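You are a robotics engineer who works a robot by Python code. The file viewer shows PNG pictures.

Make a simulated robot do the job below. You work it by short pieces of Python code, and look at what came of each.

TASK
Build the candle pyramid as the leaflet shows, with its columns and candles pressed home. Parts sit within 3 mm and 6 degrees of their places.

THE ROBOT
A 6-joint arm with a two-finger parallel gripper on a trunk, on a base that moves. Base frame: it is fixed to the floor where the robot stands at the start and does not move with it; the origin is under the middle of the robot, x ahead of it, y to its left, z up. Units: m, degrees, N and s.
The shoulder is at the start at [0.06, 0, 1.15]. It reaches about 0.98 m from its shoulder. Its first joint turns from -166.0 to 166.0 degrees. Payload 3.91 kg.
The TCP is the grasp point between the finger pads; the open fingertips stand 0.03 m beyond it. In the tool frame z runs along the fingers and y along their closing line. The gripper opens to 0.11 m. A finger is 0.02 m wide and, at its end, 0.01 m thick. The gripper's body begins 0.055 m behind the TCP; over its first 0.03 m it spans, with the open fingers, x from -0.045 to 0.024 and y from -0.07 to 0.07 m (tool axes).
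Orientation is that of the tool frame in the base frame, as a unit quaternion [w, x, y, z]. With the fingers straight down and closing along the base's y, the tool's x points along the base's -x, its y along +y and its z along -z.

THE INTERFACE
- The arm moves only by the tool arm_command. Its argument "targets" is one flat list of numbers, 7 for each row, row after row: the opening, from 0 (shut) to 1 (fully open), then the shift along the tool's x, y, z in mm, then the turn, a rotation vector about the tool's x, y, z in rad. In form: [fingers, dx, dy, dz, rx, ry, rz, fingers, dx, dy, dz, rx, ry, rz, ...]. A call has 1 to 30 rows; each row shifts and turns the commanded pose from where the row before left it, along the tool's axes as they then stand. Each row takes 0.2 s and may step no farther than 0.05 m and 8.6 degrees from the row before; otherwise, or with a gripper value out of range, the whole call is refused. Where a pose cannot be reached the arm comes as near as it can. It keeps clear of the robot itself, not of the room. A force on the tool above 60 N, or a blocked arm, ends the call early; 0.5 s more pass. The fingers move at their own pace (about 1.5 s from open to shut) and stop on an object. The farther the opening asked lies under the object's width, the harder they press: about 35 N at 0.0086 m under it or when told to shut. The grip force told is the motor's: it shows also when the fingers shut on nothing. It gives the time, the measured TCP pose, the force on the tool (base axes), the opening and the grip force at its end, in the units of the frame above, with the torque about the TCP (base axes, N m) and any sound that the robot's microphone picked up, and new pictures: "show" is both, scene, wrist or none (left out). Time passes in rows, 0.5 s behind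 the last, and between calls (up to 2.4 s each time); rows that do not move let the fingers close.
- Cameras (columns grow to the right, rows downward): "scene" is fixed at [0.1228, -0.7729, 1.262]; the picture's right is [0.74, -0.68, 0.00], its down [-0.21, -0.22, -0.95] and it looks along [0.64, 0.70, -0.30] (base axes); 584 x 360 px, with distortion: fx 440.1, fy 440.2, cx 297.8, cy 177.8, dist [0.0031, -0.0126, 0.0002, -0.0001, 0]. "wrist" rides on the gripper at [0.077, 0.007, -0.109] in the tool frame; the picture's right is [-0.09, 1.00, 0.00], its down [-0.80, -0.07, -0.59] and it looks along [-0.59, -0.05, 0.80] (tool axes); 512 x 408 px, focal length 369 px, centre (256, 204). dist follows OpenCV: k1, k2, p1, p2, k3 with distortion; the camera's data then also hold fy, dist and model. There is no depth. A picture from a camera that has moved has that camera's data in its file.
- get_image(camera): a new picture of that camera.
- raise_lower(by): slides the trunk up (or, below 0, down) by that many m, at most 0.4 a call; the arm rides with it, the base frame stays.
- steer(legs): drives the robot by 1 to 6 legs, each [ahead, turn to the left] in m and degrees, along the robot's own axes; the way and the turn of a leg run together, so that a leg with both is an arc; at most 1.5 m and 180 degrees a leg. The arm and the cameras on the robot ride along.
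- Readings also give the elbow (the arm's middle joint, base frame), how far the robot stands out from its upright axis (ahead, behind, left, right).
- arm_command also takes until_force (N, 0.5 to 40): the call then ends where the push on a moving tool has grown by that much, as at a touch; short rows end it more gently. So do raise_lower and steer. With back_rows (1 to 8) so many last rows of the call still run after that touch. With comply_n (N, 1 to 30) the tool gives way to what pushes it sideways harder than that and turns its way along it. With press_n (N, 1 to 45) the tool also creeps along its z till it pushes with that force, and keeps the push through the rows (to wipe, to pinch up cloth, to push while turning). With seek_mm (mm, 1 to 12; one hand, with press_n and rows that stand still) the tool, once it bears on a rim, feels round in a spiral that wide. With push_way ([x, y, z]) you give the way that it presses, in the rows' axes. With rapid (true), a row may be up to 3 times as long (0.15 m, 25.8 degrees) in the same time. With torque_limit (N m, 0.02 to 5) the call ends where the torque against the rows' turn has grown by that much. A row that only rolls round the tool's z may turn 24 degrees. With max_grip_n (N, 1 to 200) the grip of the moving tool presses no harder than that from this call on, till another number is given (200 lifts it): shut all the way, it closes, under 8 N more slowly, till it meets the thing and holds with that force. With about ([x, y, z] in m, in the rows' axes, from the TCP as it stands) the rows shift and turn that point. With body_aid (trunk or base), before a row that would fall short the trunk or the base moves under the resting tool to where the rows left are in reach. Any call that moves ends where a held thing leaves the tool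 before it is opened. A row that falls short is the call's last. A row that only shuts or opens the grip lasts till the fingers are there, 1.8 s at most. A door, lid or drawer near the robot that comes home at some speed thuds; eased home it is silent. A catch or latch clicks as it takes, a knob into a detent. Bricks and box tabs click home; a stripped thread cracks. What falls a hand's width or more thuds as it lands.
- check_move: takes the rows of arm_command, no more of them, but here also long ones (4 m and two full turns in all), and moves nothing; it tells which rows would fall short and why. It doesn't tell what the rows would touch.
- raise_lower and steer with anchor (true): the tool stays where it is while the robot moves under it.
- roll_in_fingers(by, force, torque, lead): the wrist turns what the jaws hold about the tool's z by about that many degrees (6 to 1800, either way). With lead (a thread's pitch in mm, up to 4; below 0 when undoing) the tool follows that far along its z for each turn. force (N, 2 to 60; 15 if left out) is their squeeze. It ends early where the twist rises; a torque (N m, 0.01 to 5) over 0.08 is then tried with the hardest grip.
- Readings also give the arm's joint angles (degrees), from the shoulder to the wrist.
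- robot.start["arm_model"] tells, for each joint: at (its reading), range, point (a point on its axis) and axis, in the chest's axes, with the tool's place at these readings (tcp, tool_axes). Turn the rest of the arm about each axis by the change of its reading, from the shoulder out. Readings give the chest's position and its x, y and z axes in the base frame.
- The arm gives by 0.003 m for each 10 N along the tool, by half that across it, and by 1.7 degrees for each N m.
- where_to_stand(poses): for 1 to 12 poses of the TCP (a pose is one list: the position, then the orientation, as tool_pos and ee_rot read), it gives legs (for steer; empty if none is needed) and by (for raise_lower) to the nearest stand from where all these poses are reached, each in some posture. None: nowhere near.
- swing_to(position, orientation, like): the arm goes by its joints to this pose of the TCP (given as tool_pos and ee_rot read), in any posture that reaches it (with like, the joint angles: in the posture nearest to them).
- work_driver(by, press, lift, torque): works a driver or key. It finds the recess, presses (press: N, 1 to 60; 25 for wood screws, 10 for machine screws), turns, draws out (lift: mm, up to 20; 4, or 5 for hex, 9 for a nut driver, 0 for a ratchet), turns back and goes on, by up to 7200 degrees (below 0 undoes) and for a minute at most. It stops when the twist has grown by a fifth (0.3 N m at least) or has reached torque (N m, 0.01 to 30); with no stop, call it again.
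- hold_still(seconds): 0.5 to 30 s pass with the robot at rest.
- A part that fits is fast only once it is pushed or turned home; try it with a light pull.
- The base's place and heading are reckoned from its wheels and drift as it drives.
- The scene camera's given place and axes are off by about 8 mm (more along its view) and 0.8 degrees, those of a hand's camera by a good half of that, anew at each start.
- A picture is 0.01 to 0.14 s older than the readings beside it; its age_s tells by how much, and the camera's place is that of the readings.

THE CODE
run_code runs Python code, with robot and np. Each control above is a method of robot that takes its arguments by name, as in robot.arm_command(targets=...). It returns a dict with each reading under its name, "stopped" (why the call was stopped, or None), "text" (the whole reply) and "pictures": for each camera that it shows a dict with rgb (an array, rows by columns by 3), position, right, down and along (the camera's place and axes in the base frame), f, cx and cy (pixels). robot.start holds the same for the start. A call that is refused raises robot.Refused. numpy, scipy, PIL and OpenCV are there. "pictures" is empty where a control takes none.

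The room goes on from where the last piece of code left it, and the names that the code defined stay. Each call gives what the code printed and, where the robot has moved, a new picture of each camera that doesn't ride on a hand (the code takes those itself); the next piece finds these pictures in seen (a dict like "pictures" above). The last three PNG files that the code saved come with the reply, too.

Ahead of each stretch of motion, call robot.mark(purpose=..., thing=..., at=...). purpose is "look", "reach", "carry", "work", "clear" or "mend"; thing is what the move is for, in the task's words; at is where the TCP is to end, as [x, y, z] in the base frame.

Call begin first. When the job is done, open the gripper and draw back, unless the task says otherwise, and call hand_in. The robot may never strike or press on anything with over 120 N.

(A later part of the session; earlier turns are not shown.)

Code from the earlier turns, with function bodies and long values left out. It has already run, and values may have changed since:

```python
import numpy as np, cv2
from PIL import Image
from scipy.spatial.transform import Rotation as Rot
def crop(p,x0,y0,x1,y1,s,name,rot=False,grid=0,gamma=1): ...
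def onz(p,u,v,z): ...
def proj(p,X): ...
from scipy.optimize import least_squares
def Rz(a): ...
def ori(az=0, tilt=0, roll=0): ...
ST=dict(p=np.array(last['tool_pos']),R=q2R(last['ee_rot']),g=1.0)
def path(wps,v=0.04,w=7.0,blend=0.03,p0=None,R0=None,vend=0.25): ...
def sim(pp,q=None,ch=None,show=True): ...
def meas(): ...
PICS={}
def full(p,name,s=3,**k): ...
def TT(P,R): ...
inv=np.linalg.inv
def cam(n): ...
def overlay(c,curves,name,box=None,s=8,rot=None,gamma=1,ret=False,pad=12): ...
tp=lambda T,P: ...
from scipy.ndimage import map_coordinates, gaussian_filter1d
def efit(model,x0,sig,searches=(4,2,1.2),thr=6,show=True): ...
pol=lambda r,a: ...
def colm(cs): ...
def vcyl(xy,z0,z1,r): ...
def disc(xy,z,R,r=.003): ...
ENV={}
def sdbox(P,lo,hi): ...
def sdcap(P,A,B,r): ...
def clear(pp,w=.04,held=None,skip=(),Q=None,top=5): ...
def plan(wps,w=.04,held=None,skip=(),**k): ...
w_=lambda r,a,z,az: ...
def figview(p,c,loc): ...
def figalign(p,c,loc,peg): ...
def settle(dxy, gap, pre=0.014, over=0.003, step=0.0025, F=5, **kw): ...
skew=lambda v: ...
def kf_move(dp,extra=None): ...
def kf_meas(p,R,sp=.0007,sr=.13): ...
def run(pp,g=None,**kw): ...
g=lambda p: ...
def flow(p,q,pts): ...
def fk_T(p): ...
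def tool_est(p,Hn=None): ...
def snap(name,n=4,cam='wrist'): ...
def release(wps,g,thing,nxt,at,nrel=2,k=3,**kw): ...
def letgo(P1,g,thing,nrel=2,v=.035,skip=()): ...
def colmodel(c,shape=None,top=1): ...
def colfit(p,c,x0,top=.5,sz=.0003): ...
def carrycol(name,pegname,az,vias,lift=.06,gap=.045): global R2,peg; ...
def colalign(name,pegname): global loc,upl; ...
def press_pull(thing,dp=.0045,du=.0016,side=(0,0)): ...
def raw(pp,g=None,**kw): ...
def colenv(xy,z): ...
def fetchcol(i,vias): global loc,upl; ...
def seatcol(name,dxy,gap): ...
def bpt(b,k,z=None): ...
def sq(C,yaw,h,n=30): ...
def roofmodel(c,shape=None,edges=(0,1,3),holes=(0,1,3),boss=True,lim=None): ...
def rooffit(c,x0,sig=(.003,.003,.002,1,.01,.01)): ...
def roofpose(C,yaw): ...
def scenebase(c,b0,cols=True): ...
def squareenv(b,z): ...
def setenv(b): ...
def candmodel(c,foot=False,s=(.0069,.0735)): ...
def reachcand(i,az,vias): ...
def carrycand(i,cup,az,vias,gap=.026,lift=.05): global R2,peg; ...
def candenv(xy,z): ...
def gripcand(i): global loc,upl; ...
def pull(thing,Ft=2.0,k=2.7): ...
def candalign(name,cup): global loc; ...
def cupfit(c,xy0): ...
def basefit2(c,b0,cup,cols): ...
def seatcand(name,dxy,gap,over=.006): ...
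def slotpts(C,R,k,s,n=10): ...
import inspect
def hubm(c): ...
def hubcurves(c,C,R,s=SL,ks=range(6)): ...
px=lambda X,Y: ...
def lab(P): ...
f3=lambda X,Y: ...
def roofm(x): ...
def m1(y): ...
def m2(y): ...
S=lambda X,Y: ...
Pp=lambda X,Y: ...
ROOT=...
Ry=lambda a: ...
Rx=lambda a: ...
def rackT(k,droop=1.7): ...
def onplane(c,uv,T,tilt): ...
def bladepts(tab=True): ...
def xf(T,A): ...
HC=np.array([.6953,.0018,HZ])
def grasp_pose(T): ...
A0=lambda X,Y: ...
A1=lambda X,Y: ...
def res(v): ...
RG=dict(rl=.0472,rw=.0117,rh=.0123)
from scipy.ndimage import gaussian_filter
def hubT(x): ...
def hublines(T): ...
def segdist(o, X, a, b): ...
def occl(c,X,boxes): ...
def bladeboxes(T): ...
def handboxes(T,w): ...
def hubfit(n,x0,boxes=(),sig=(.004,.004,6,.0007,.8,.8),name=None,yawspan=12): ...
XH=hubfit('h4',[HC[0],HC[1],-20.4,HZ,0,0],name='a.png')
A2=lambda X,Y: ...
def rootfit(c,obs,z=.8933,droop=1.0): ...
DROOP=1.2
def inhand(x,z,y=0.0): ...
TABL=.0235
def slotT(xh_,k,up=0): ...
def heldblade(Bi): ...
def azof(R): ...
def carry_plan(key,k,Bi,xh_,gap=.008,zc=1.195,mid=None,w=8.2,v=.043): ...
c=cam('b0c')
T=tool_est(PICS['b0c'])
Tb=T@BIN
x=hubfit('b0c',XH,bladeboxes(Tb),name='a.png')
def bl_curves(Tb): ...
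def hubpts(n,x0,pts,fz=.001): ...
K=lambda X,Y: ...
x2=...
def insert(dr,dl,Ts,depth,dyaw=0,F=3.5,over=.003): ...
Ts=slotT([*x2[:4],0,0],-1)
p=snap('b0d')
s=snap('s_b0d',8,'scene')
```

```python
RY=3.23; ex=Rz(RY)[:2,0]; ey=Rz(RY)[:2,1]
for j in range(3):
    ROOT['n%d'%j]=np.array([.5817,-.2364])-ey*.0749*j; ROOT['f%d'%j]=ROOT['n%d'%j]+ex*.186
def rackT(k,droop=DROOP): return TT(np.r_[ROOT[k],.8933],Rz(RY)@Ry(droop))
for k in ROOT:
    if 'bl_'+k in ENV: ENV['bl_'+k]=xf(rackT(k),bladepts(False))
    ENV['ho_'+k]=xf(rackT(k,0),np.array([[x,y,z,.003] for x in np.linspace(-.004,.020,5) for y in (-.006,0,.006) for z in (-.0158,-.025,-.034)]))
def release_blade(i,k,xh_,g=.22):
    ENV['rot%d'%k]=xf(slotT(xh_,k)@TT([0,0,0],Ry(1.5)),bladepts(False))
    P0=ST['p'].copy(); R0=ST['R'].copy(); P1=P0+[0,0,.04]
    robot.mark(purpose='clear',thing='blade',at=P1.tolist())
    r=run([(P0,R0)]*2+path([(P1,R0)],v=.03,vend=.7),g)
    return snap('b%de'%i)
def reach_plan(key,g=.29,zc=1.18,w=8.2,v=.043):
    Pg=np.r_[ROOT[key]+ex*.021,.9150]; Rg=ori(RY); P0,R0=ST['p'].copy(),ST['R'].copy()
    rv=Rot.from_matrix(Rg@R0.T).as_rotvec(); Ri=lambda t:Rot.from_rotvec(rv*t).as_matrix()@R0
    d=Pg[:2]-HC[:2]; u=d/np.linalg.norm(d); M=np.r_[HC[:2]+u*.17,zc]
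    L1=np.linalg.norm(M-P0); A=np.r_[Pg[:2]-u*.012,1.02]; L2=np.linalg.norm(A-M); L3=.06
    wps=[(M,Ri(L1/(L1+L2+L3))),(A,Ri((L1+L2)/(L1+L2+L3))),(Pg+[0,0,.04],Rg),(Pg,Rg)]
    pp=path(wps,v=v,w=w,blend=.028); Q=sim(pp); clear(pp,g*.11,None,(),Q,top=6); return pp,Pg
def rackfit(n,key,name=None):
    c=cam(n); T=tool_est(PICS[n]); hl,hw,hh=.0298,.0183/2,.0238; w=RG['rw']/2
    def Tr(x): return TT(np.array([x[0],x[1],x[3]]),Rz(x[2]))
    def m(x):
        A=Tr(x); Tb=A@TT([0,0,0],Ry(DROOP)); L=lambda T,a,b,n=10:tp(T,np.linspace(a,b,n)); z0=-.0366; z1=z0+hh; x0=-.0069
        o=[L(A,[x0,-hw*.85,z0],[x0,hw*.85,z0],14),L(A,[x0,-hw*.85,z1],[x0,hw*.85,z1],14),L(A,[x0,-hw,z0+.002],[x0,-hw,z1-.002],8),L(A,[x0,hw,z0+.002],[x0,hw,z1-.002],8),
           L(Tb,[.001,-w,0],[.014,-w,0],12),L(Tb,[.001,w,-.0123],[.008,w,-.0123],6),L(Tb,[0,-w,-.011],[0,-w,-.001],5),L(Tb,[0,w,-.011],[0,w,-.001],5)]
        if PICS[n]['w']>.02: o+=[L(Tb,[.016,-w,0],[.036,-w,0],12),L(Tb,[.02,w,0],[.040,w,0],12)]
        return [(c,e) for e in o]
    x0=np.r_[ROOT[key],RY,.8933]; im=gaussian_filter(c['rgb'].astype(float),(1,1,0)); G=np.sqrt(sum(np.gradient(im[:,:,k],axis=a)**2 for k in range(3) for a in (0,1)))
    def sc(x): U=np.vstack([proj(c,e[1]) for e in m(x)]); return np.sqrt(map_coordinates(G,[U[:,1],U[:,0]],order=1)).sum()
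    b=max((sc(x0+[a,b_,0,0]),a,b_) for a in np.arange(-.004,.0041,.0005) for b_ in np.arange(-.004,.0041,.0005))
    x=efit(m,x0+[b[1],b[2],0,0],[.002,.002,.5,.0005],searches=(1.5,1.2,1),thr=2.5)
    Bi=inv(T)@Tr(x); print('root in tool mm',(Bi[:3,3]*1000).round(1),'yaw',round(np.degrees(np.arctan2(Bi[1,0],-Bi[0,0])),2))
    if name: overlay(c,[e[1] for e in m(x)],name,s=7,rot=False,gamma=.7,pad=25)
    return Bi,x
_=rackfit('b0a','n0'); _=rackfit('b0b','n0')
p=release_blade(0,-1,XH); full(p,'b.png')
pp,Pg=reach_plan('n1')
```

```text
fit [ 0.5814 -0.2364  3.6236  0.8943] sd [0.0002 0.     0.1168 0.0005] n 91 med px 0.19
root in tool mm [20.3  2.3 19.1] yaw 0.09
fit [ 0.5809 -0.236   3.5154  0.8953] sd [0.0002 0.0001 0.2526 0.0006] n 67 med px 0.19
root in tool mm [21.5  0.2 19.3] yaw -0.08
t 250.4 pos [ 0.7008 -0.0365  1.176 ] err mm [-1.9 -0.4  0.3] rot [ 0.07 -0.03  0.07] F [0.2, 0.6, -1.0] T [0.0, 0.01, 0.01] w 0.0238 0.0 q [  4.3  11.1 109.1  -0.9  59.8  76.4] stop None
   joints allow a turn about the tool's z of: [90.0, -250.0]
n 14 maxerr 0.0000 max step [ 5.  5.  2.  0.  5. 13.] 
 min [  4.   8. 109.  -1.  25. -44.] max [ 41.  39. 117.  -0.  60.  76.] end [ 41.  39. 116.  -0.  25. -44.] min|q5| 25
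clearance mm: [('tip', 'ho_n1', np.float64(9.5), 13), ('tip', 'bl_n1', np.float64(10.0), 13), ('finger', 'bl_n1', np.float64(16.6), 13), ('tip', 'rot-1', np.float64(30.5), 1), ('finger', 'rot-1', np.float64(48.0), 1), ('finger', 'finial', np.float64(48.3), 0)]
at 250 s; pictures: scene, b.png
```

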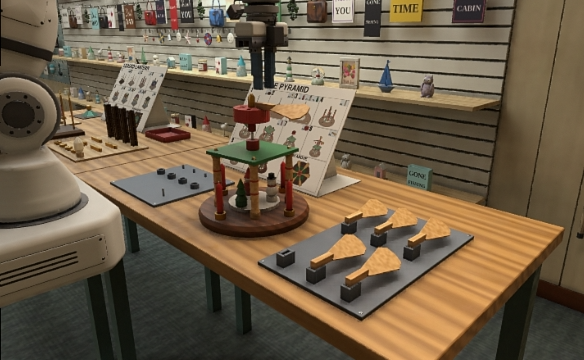

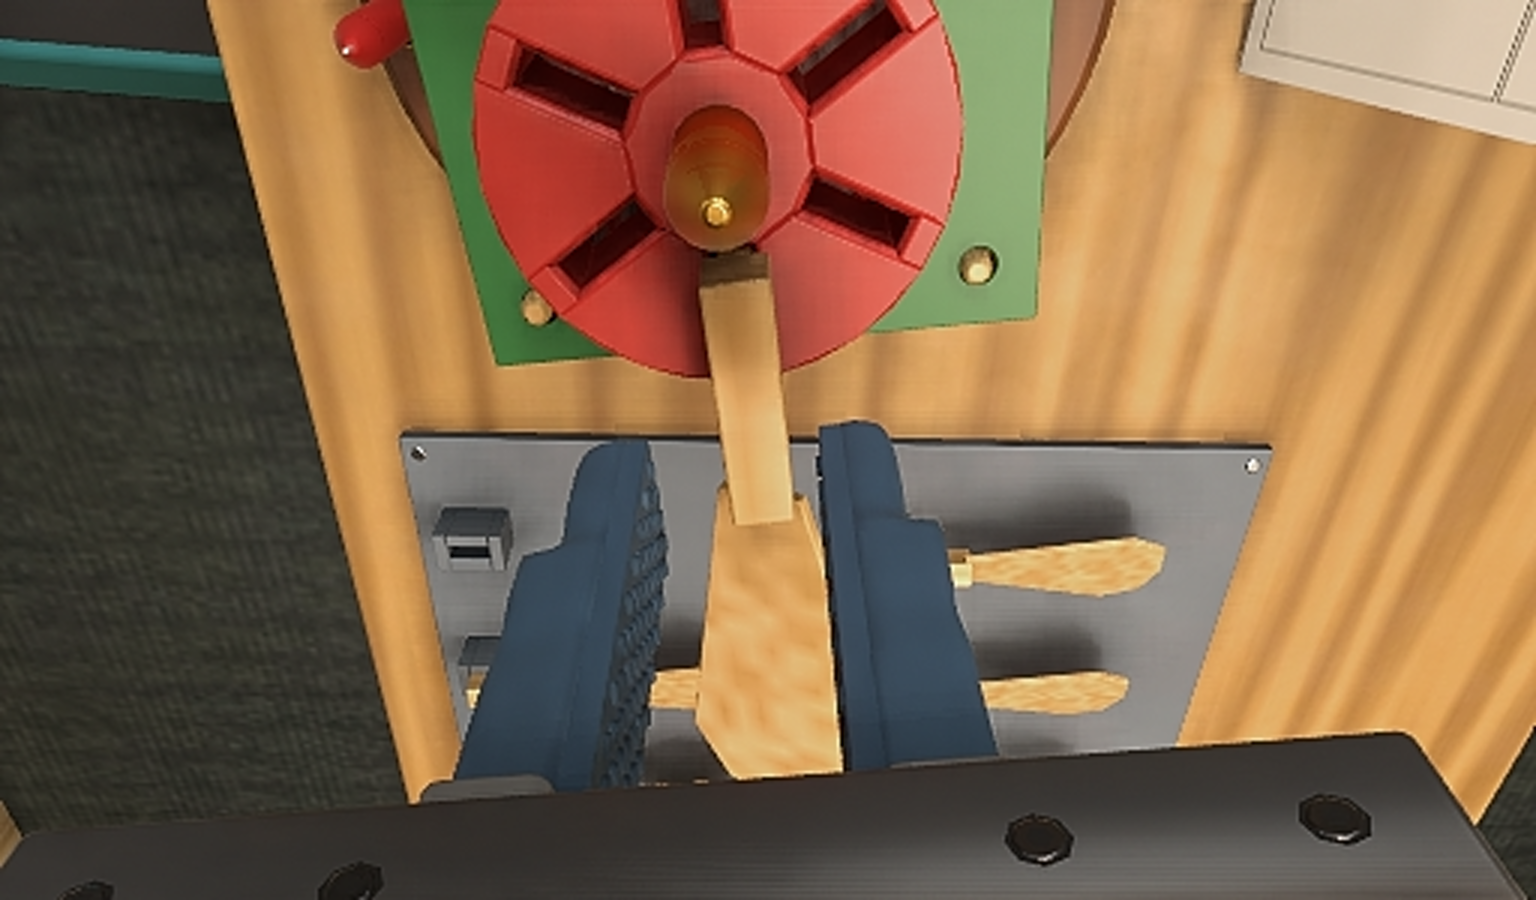

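```python
src=inspect.getsource(rackfit).replace('[.002,.002,.5,.0005]','[.002,.002,.5,.00005]'); exec(src)
XH1=hubfit('b0e',XH,bladeboxes(slotT(XH,-1)))
robot.mark(purpose='reach',thing='blade',at=Pg.tolist())
n=len(pp); r=run(pp,[.22]*2+[.29]*(n-2))
p=snap('b1a'); Bi,x=rackfit('b1a','n1','a.png')
```

```text
coarse [  0.6964   0.0016 -18.7587] hub [  0.6962   0.0008 -18.3021   1.1025   0.409    0.4868] score 0.02 263
t 253.6 pos [ 0.608  -0.3088  0.9158] err mm [1.1 1.2 0.8] rot [-0.34 -0.12 -0.25] F [-0.7, -0.4, -0.5] T [0.01, 0.02, 0.01] w 0.0317 0.1 q [ 40.8  38.6 116.   -0.3  25.2 -43.5] stop None
   joints allow a turn about the tool's z of: [210.0, -130.0]
fit [ 0.5862 -0.3105  3.3764  0.8933] sd [0.     0.     0.1172 0.    ] n 89 med px 0.24
root in tool mm [22.9 -0.8 22.4] yaw 0.34
at 254 s; pictures: scene, a.png
```

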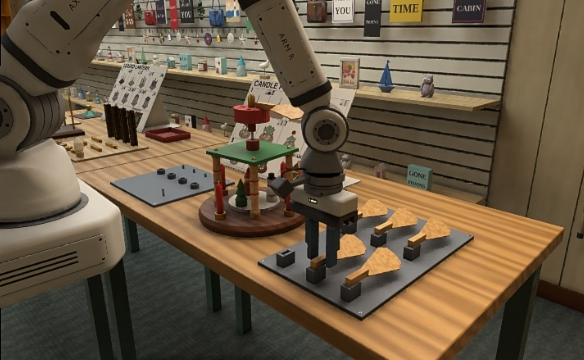

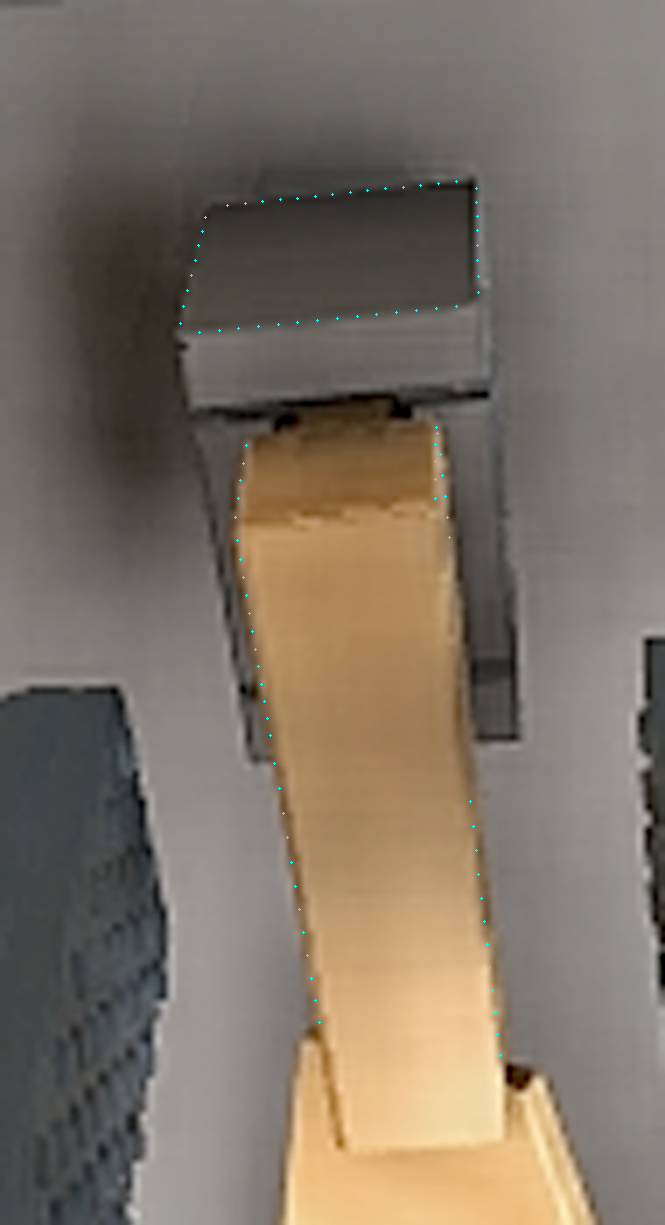

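```python
def grip_blade(i,key,Bi):
    e=Bi[:3,3]-[.021,0,.0213]; e[1]=tp(Bi,np.array([.021,0,0])).ravel()[1]-.0001
    P=ST['p']+ST['R']@e; R=ST['R']; r=run([(P,R)]*3,[.16,0,0])
    snap('b%db'%i); Bi,x=rackfit('b%db'%i,key,'a.png'); return inhand(Bi[0,3],Bi[2,3],.0001)
BIN=grip_blade(1,'n1',Bi)
XHn=np.array([.6958,.0012,-18.6,1.1028,0,0])
pp,Pg,Rg=carry_plan('n1',1,BIN,XHn,zc=1.205)
print(np.array([np.r_[a[0],azof(a[1])] for a in pp]).round(4))
```

```text
t 254.5 pos [ 0.6053 -0.3102  0.9156] err mm [-1.  -0.3  1.2] rot [-0.24 -0.09 -0.18] F [0.9, -0.4, -0.1] T [0.01, 0.03, 0.01] w 0.0109 34.7 q [ 41.1  38.6 116.3  -0.3  24.8 -43.8] stop None
   mean force: [0.67, -0.63, 0.37] | joints allow a turn about the tool's z of: [210.0, -130.0]
fit [ 0.5858 -0.311   3.7409  0.8933] sd [0.     0.     0.2548 0.0001] n 71 med px 0.21
root in tool mm [20.3 -0.2 21.8] yaw 0.73
n 16 maxerr 0.0000 max step [5. 5. 2. 0. 5. 4.] 
 min [ -3.   8. 104.  -0.  25. -53.] max [ 41.  39. 116.   1.  63. -39.] end [ -3.  14. 107.   1.  59. -39.] min|q5| 25
clearance mm: [('held4', 'rot-1', np.float64(-0.6), 5), ('held3', 'rot-1', np.float64(2.9), 5), ('held0', 'finial', np.float64(7.2), 12), ('held1', 'hub', np.float64(8.4), 13), ('held5', 'rot-1', np.float64(8.6), 6), ('held2', 'finial', np.float64(11.5), 13), ('held6', 'rot-1', np.float64(12.6), 6)]
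[[ 0.6061 -0.3099  0.9309  3.1161]
 [ 0.6065 -0.3087  0.963   3.8491]
 [ 0.6087 -0.3024  1.0026  7.6769]
 [ 0.6116 -0.2942  1.0417 12.3941]
 [ 0.6184 -0.2745  1.0734 16.0838]
 [ 0.6288 -0.2448  1.0984 18.8573]
 [ 0.6393 -0.2149  1.1232 21.6138]
 [ 0.6497 -0.1849  1.1481 24.3704]
 [ 0.6602 -0.155   1.173  27.1269]
 [ 0.6708 -0.1246  1.1964 29.8907]
 [ 0.6831 -0.0894  1.205  32.7273]
 [ 0.6964 -0.0513  1.205  35.6065]
 [ 0.7097 -0.0133  1.205  38.4859]
 [ 0.7208  0.0184  1.1983 40.8844]
 [ 0.7231  0.0252  1.1793 41.4   ]
 [ 0.7231  0.0252  1.1692 41.4   ]]
at 255 s; pictures: scene, a.png
```

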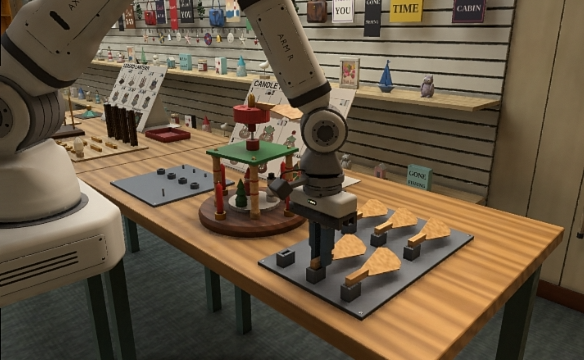

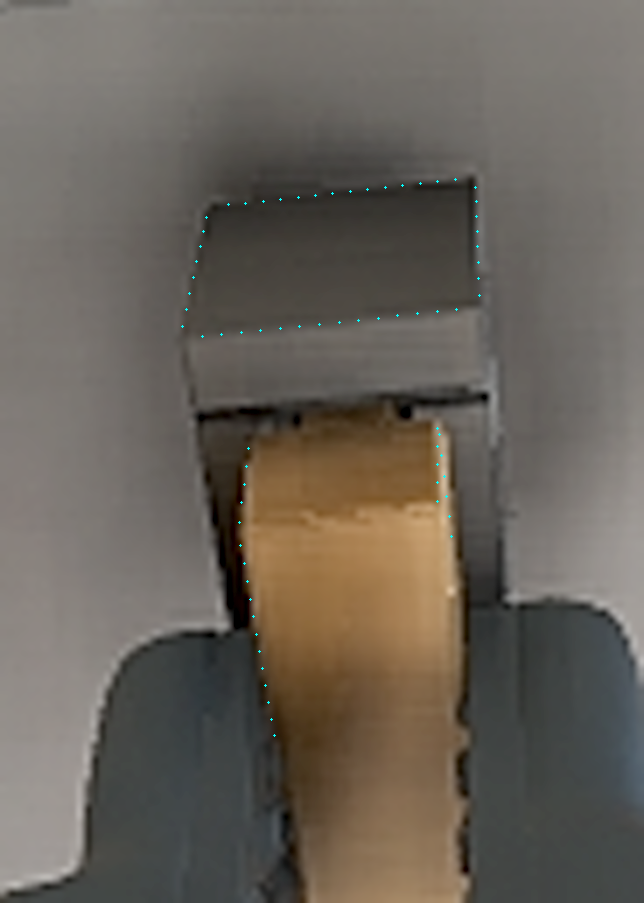

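```python
def carry_plan(key,k,Bi,xh_,gap=.008,zc=1.21,dm=.245,side=(0,0),w=8.3,v=.045,out=.005,show=False):
    Ts=slotT(xh_,k,TABL+gap); Tg=Ts@inv(Bi); Pg,Rg=Tg[:3,3],Tg[:3,:3]; P0,R0=ST['p'].copy(),ST['R'].copy()
    rv=Rot.from_matrix(Rg@R0.T).as_rotvec(); Ri=lambda t:Rot.from_rotvec(rv*t).as_matrix()@R0
    u=P0[:2]-HC[:2]; D=np.linalg.norm(u); u/=D; dm=min(dm,D)
    W=[P0+[0,0,.05],np.r_[HC[:2]+u*dm+side,zc-.012],np.r_[Pg[:2]+Ts[:2,0]*out,zc]]
    L=np.cumsum([np.linalg.norm(W[i+1]-W[i]) for i in range(2)])
    wps=[(W[0],R0),(W[1],Ri(L[0]/L[1])),(W[2],Rg),(Pg,Rg)]
    pp=path(wps,v=v,w=w,blend=.028); Q=sim(pp)
    clear(pp[2:],.011,heldblade(Bi),('bl_'+key,'ho_'+key),Q[2:],top=8)
    if show: print(np.array([np.r_[a[0],azof(a[1])] for a in pp]).round(4))
    return pp,Pg,Rg
pp,Pg,Rg=carry_plan('n1',1,BIN,XHn,show=True)
```

```text
n 16 maxerr 0.0000 max step [6. 5. 3. 0. 6. 3.] 
 min [ -3.   7. 104.  -0.  25. -52.] max [ 41.  39. 117.   1.  64. -39.] end [ -3.  14. 107.   1.  59. -39.] min|q5| 25
clearance mm: [('held1', 'hub', np.float64(8.4), 13), ('held0', 'finial', np.float64(8.5), 13), ('held2', 'finial', np.float64(11.5), 13), ('held1', 'finial', np.float64(19.2), 11), ('tip', 'finial', np.float64(22.4), 13), ('finger', 'finial', np.float64(33.4), 13), ('held1', 'rot-1', np.float64(34.2), 10), ('held0', 'rot-1', np.float64(36.8), 10)]
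[[ 0.6061 -0.3099  0.9323  3.1161]
 [ 0.6069 -0.307   0.9669  3.7858]
 [ 0.6102 -0.2955  1.0087  6.4889]
 [ 0.6141 -0.282   1.0502  9.6734]
 [ 0.618  -0.2684  1.0917 12.8578]
 [ 0.6218 -0.2549  1.1332 16.0423]
 [ 0.6258 -0.2411  1.1744 19.2267]
 [ 0.635  -0.215   1.1978 22.4112]
 [ 0.6501 -0.1748  1.2007 25.5957]
 [ 0.6656 -0.1338  1.2026 28.7802]
 [ 0.6811 -0.0929  1.2044 31.9647]
 [ 0.6965 -0.0519  1.2063 35.1494]
 [ 0.712  -0.0109  1.2082 38.3341]
 [ 0.7236  0.0212  1.2011 40.8876]
 [ 0.7241  0.0261  1.1801 41.4   ]
 [ 0.7231  0.0252  1.1692 41.4   ]]
at 255 s; pictures: none, as the robot has not moved
```

```python
PLACED=[-1]
def hover_measure(i,k,xh_):
    n='b%dc'%i; p=snap(n); c=cam(n); T=tool_est(p); Tb=T@BIN
    bx=bladeboxes(Tb)+[b for j in PLACED for b in bladeboxes(slotT(xh_,j))[:1]]
    x=hubfit(n,xh_,bx)
    Ls=hublines(hubT(x))
    overlay(c,[l[::2] for l in Ls]+bl_curves(Tb),'b.png',box=(150,0,330,140),s=8,rot=False,gamma=.8)
    crop(c,150,0,330,140,8,'a.png',gamma=.8)
    report(x,k,Tb); return x,Tb
def report(x,k,Tb):
    D=inv(slotT(x,k))@Tb; tip=tp(D,np.array([.0085,0,-.035])).ravel()-[.0085,0,-.035]
    print('root',(D[:3,3]*1000).round(1),'tab tip',(tip*1000).round(1),'rot',Rot.from_matrix(D[:3,:3]).as_rotvec(degrees=True).round(2)); return D,tip
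robot.mark(purpose='carry',thing='blade',at=(Pg-[0,0,TABL+.008]).tolist())
r=run(pp,0); del ENV['bl_n1']
x,Tb=hover_measure(1,1,XHn)
```

```text
t 258.1 pos [0.7228 0.0249 1.1684] err mm [-0.3 -0.3 -0.8] rot [ 0.01 -0.41 -0.44] F [0.3, -0.2, 0.5] T [0.0, -0.01, 0.0] w 0.0109 34.9 q [ -2.4  13.6 107.1   0.9  58.1 -39. ] stop None
   joints allow a turn about the tool's z of: [210.0, -130.0]
coarse [  0.6962   0.0023 -18.881 ] hub [  0.6964   0.002  -18.4695   1.1029   0.523    0.5122] score 0.06 235
root [-2.  -0.3 30.6] tab tip [-1.8 -0.9 30.6] rot [-0.93 -0.37 -0.54]
at 258 s; pictures: scene, b.png, a.png
```

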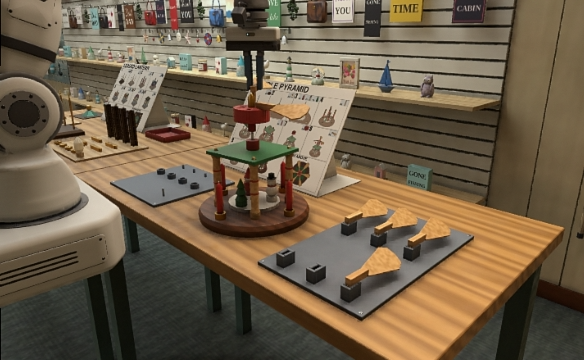

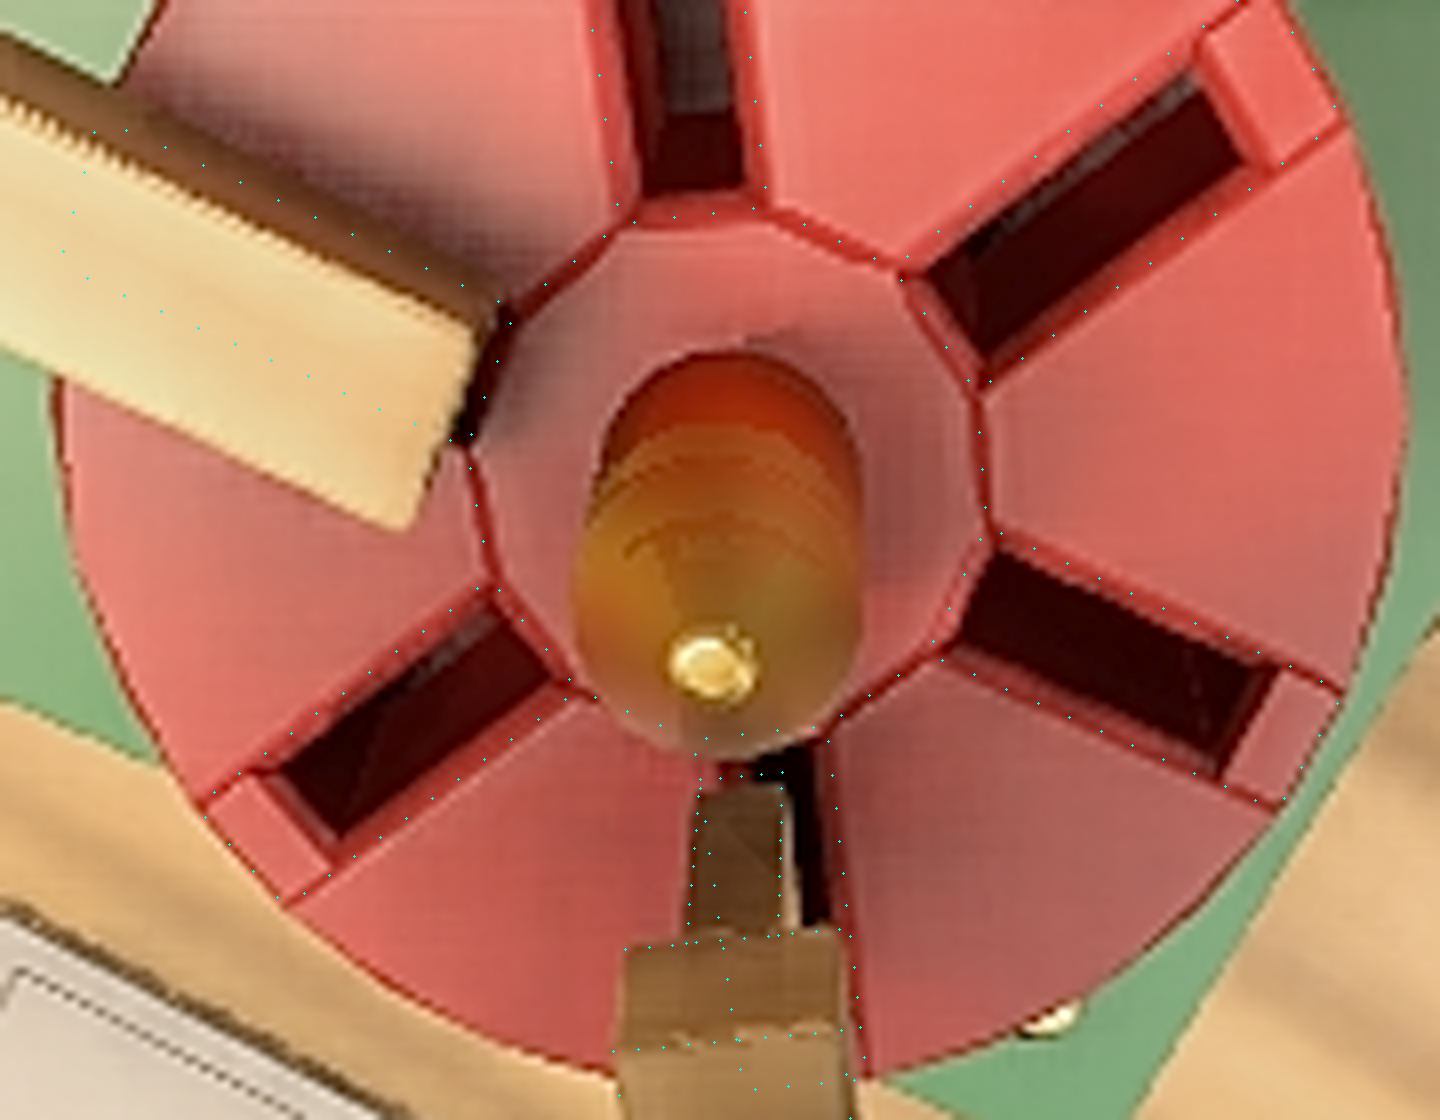

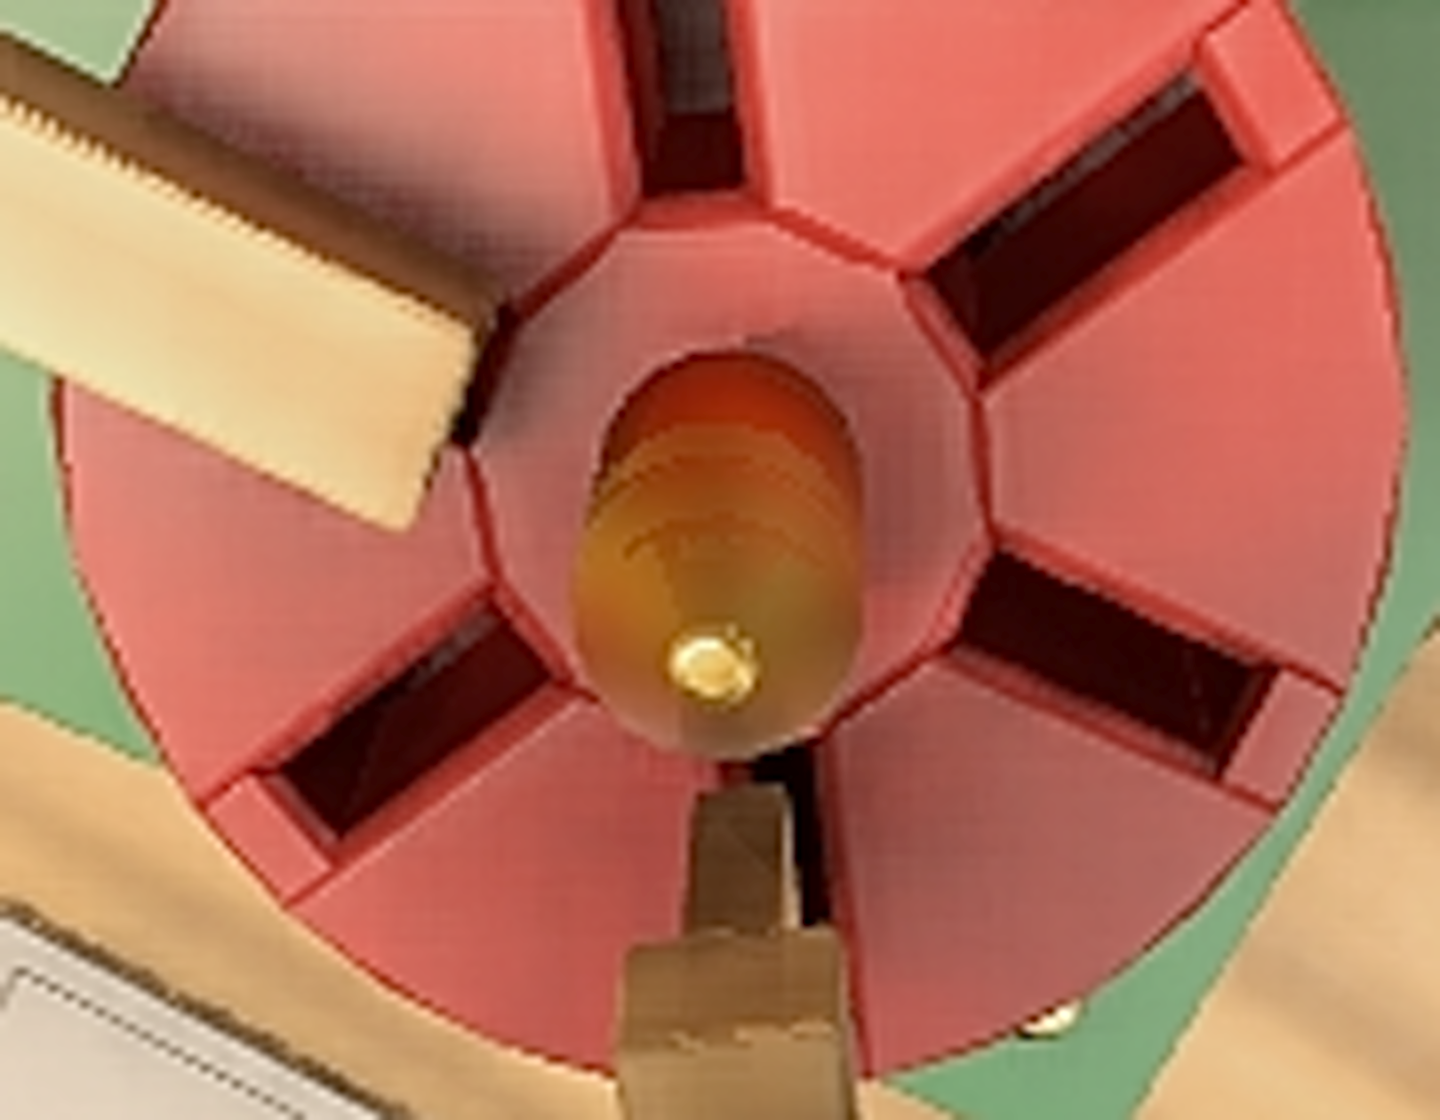

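```python
Ts=slotT([*x[:4],0,0],1)
r=insert(.0017,.0005,Ts,.0316)
p=snap('b1d'); full(p,'a.png'); s=snap('s_b1d',8,'scene'); crop(s,205,65,335,155,10,'b.png')
```

```text
t 260.6 pos [0.7236 0.0257 1.1442] err mm [-0.3 -0.2 10. ] rot [ 0.01 -0.   -0.12] F [-0.9, -1.5, -0.2] T [-0.05, 0.09, -0.02] w 0.0109 34.6 q [ -2.7  15.3 108.7   0.8  54.9 -38.7] stop stopped in row 10: the force on the tool changed by as much as was asked; the commanded pose now lies on the row's line, as far along as the tool got
   joints allow a turn about the tool's z of: [210.0, -130.0] | stopped in row 10: the force on the tool changed by as much as was asked; the commanded pose now lies on the row's line, as far along as the tool got
went 0.0242 of 0.0316
at 261 s; pictures: scene, a.png, b.png
```

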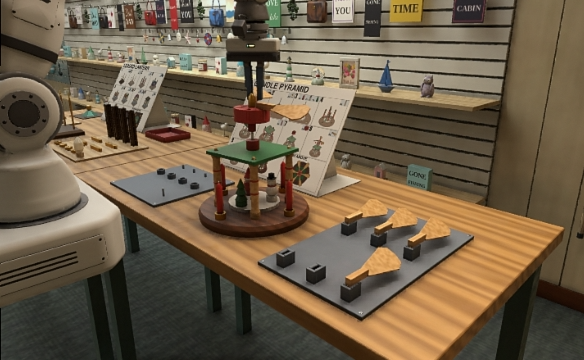

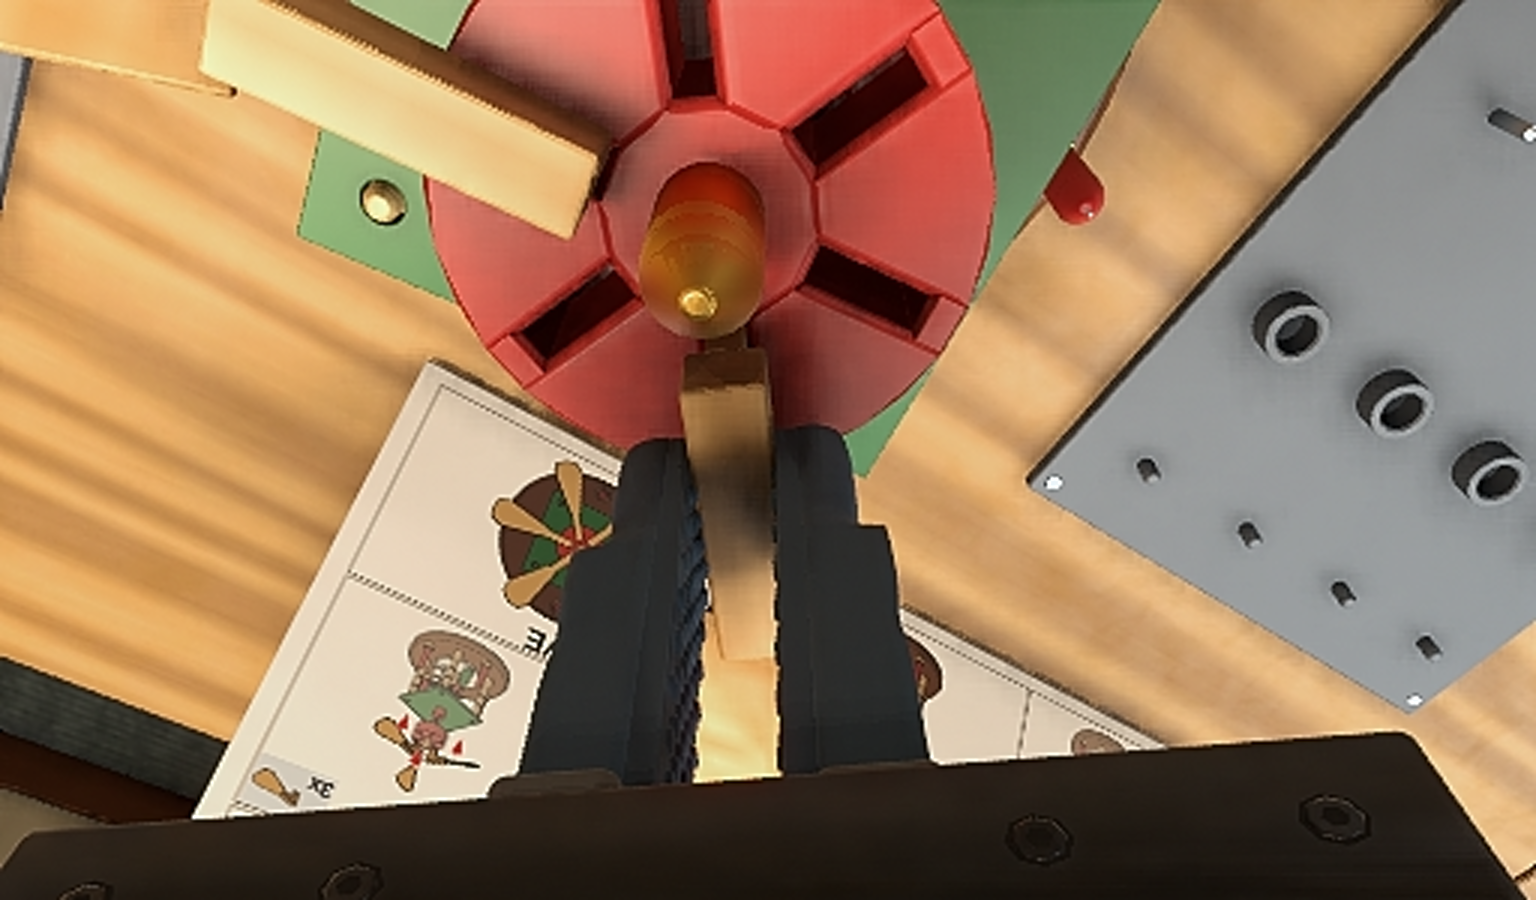

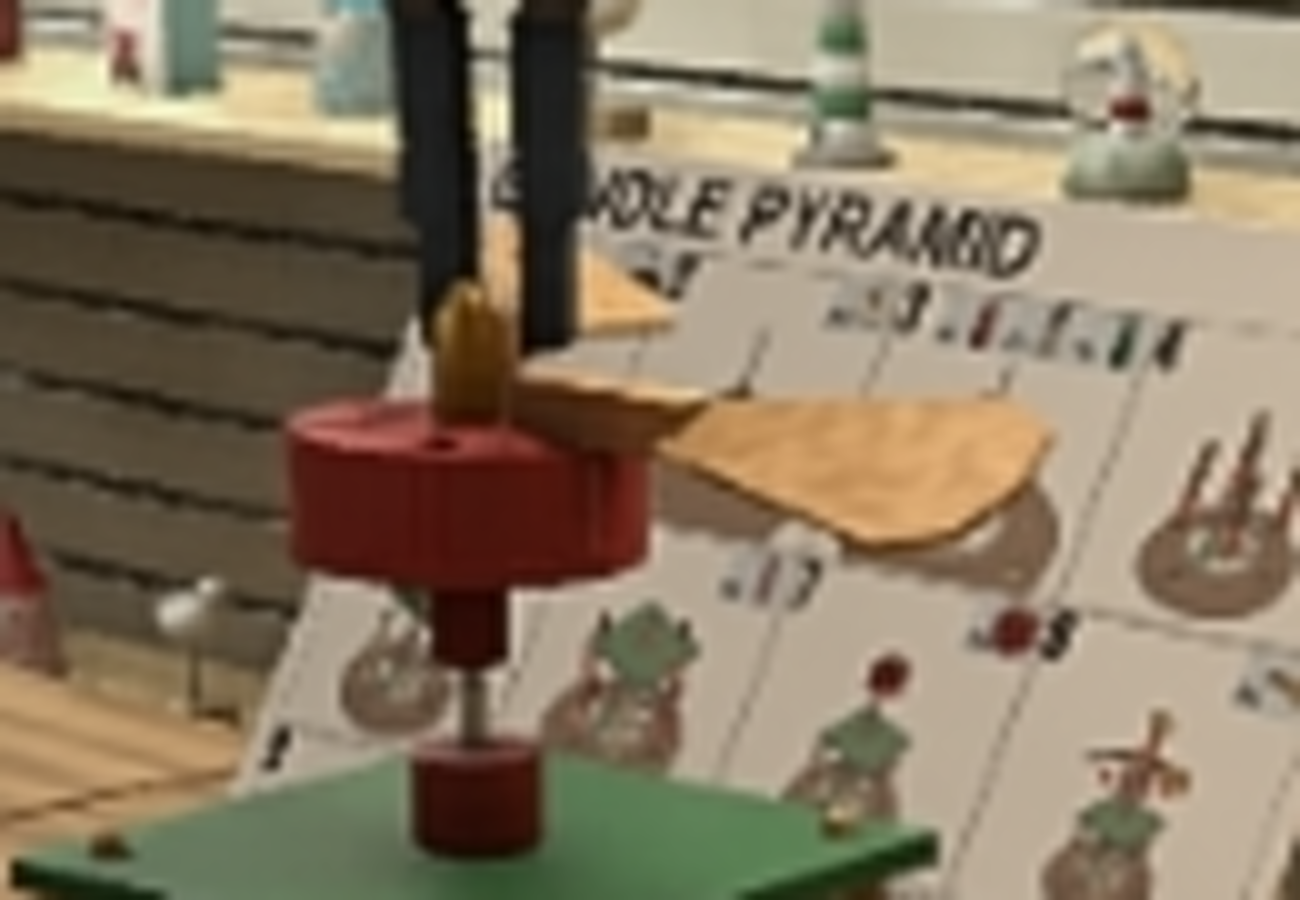

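```python
P=ST['p'].copy(); R=ST['R'].copy(); print(P)
d=-Ts[:3,0]*.0006
pp=[(P+d-[0,0,z],R) for z in (.001,.003,.005,.007,.009,.011)]
z0=meas()[0][2]; r=run(pp,until_force=4); print('went',z0-meas()[0][2])
p=snap('b1d2'); full(p,'a.png')
```

```text
[0.7237 0.0257 1.1447]
t 262.1 pos [0.7242 0.0257 1.1428] err mm [1.  0.4 9.1] rot [ 0.09 -0.18 -0.18] F [-0.7, -0.5, -1.0] T [-0.02, 0.04, -0.04] w 0.0109 35.2 q [ -2.7  15.4 108.9   0.8  54.5 -38.8] stop stopped in row 5: the force on the tool changed by as much as was asked; the commanded pose now lies on the row's line, as far along as the tool got
   joints allow a turn about the tool's z of: [210.0, -130.0] | stopped in row 5: the force on the tool changed by as much as was asked; the commanded pose now lies on the row's line, as far along as the tool got
went 0.0014000000000000679
at 262 s; pictures: scene, a.png
```

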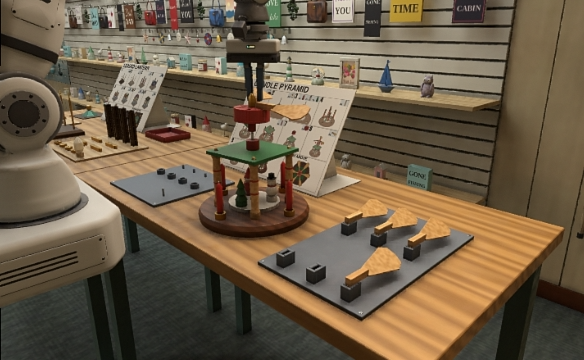

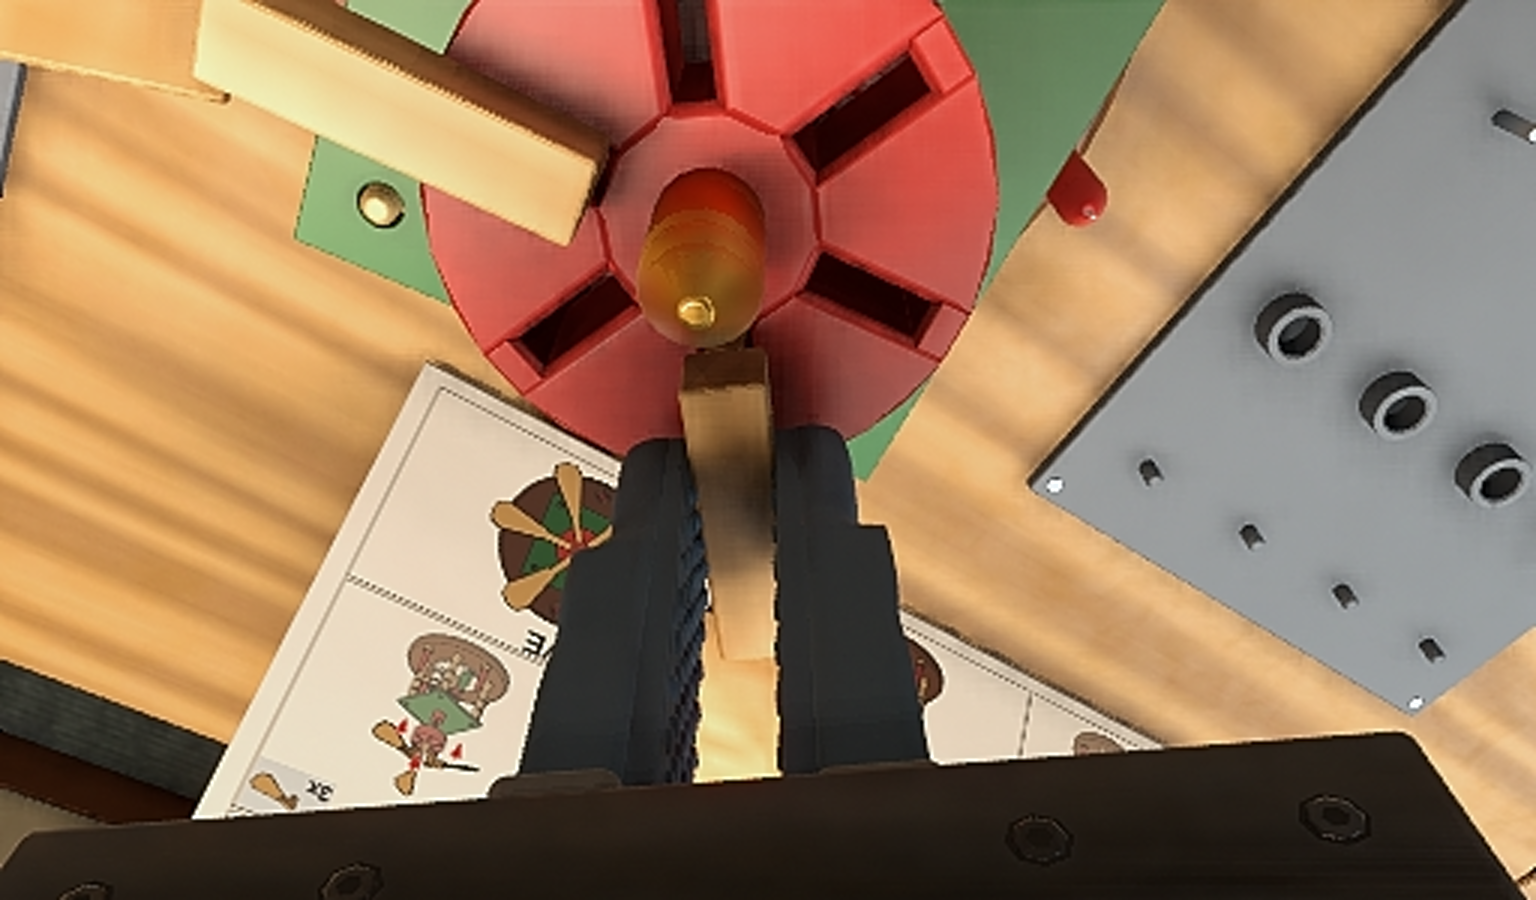

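```python
for n in ('b1c','b1d','b1d2'):
    T=tool_est(PICS[n]); Tb=T@BIN
    bx=bladeboxes(Tb)+bladeboxes(slotT(x,-1))[:1]
    xx=hubfit(n,[.6964,.002,-18.5,1.1029,0,0],bx,sig=(.004,.004,6,.0005,1.5,1.5),yawspan=4); report(xx,1,Tb); print('  tcp',T[:3,3],Rot.from_matrix(T[:3,:3]@ori(41.4).T).as_rotvec(degrees=True).round(2))
    c=cam(n); im=c['rgb'].astype(float); U=proj(c,tp(hubT(xx),np.array([0,0,.0304]))); u0,v0=np.round(U).astype(int)
    w=np.clip(im[v0-8:v0+9,u0-8:u0+9,1]-150,0,None); vv,uu=np.mgrid[v0-8:v0+9,u0-8:u0+9]; uv=np.array([(w*uu).sum(),(w*vv).sum()])/w.sum()
    print('  finial tip rel centre mm',((onz(c,*uv,xx[3]+.0304)[:2]-xx[:2])*1000).round(2))
for n in ('h3','h4','b0c','b0d','b0e'):
    T=tool_est(PICS[n]); bx=bladeboxes(T@inhand(.0209,.0213)) if n in('b0c','b0d') else bladeboxes(slotT(x,-1)) if n=='b0e' else []
    xx=hubfit(n,[.696,.0012,-19.5,1.1029,0,0],bx,sig=(.004,.004,6,.0005,1.5,1.5),yawspan=4)
    c=cam(n); im=c['rgb'].astype(float); U=proj(c,tp(hubT(xx),np.array([0,0,.0304]))); u0,v0=np.round(U).astype(int)
    w=np.clip(im[v0-8:v0+9,u0-8:u0+9,1]-130,0,None); vv,uu=np.mgrid[v0-8:v0+9,u0-8:u0+9]; uv=np.array([(w*uu).sum(),(w*vv).sum()])/w.sum()
    print(n,'  finial tip rel centre mm',((onz(c,*uv,xx[3]+.0304)[:2]-xx[:2])*1000).round(2))
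s=snap('s_b1d2',8,'scene')
Image.fromarray(np.vstack([crop(PICS[k],225,85,320,145,8,'t.png') for k in ('s_b0d','s_b1d','s_b1d2')])).save('b.png')
Image.fromarray(np.hstack([crop(PICS[k],215,90,270,235,7,'t.png',gamma=.7) for k in ('b0c','b1b','b1c','b1d2')])).save('a.png')
```

```text
coarse [  0.6962   0.0023 -18.8601] hub [  0.6964   0.002  -18.3957   1.1029   0.7583   0.8528] score 0.08 233
root [-2.1  0.  30.6] tab tip [-1.8 -0.9 30.7] rot [-1.33 -0.47 -0.61]
  tcp [0.7228 0.0239 1.1685] [ 0.76 -1.17 -0.41]
  finial tip rel centre mm [-0.05 -0.47]
coarse [  0.6962   0.002  -19.2423] hub [  0.6965   0.0018 -18.8437   1.1027   0.3185   1.5191] score 0.08 231
root [-0.3  0.8  7.4] tab tip [ 0.4 -0.1  7.6] rot [-1.39 -1.12 -0.13]
  tcp [0.7237 0.0259 1.1448] [ 0.71 -1.03 -0.38]
  finial tip rel centre mm [-0.06 -0.96]
coarse [  0.6966   0.0021 -19.3585] hub [  0.697    0.0018 -18.858    1.1027   0.375    1.5567] score 0.07 231
root [-0.6  0.9  5.6] tab tip [ 0.2 -0.1  5.8] rot [-1.48 -1.21 -0.08]
  tcp [0.7239 0.0258 1.1432] [ 0.74 -1.12 -0.34]
  finial tip rel centre mm [ 0.09 -0.86]
coarse [  0.6953   0.0013 -20.5275] hub [  0.6953   0.0015 -20.4014   1.1029   0.2508   0.1308] score 0.07 324
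h3   finial tip rel centre mm [-0.15  0.23]
coarse [  0.6956   0.0018 -20.3458] hub [  0.6955   0.0016 -20.2872   1.103    0.2035   0.2616] score 0.09 349
h4   finial tip rel centre mm [-0.08 -0.14]
coarse [  0.696    0.0012 -20.5033] hub [  0.6959   0.0003 -20.0164   1.1024   0.4542   0.0575] score 0.03 283
b0c   finial tip rel centre mm [0.41 1.33]
coarse [  0.6959   0.0013 -18.7384] hub [  0.6956   0.0019 -19.9142   1.1032   1.0004  -1.3666] score -0.09 278
b0d   finial tip rel centre mm [0.86 0.73]
coarse [  0.6964   0.0016 -18.6469] hub [  0.6962   0.0008 -18.3179   1.1026   0.6183   0.6249] score 0.02 262
b0e   finial tip rel centre mm [0.77 1.11]
at 262 s; pictures: b.png, t.png, a.png
```

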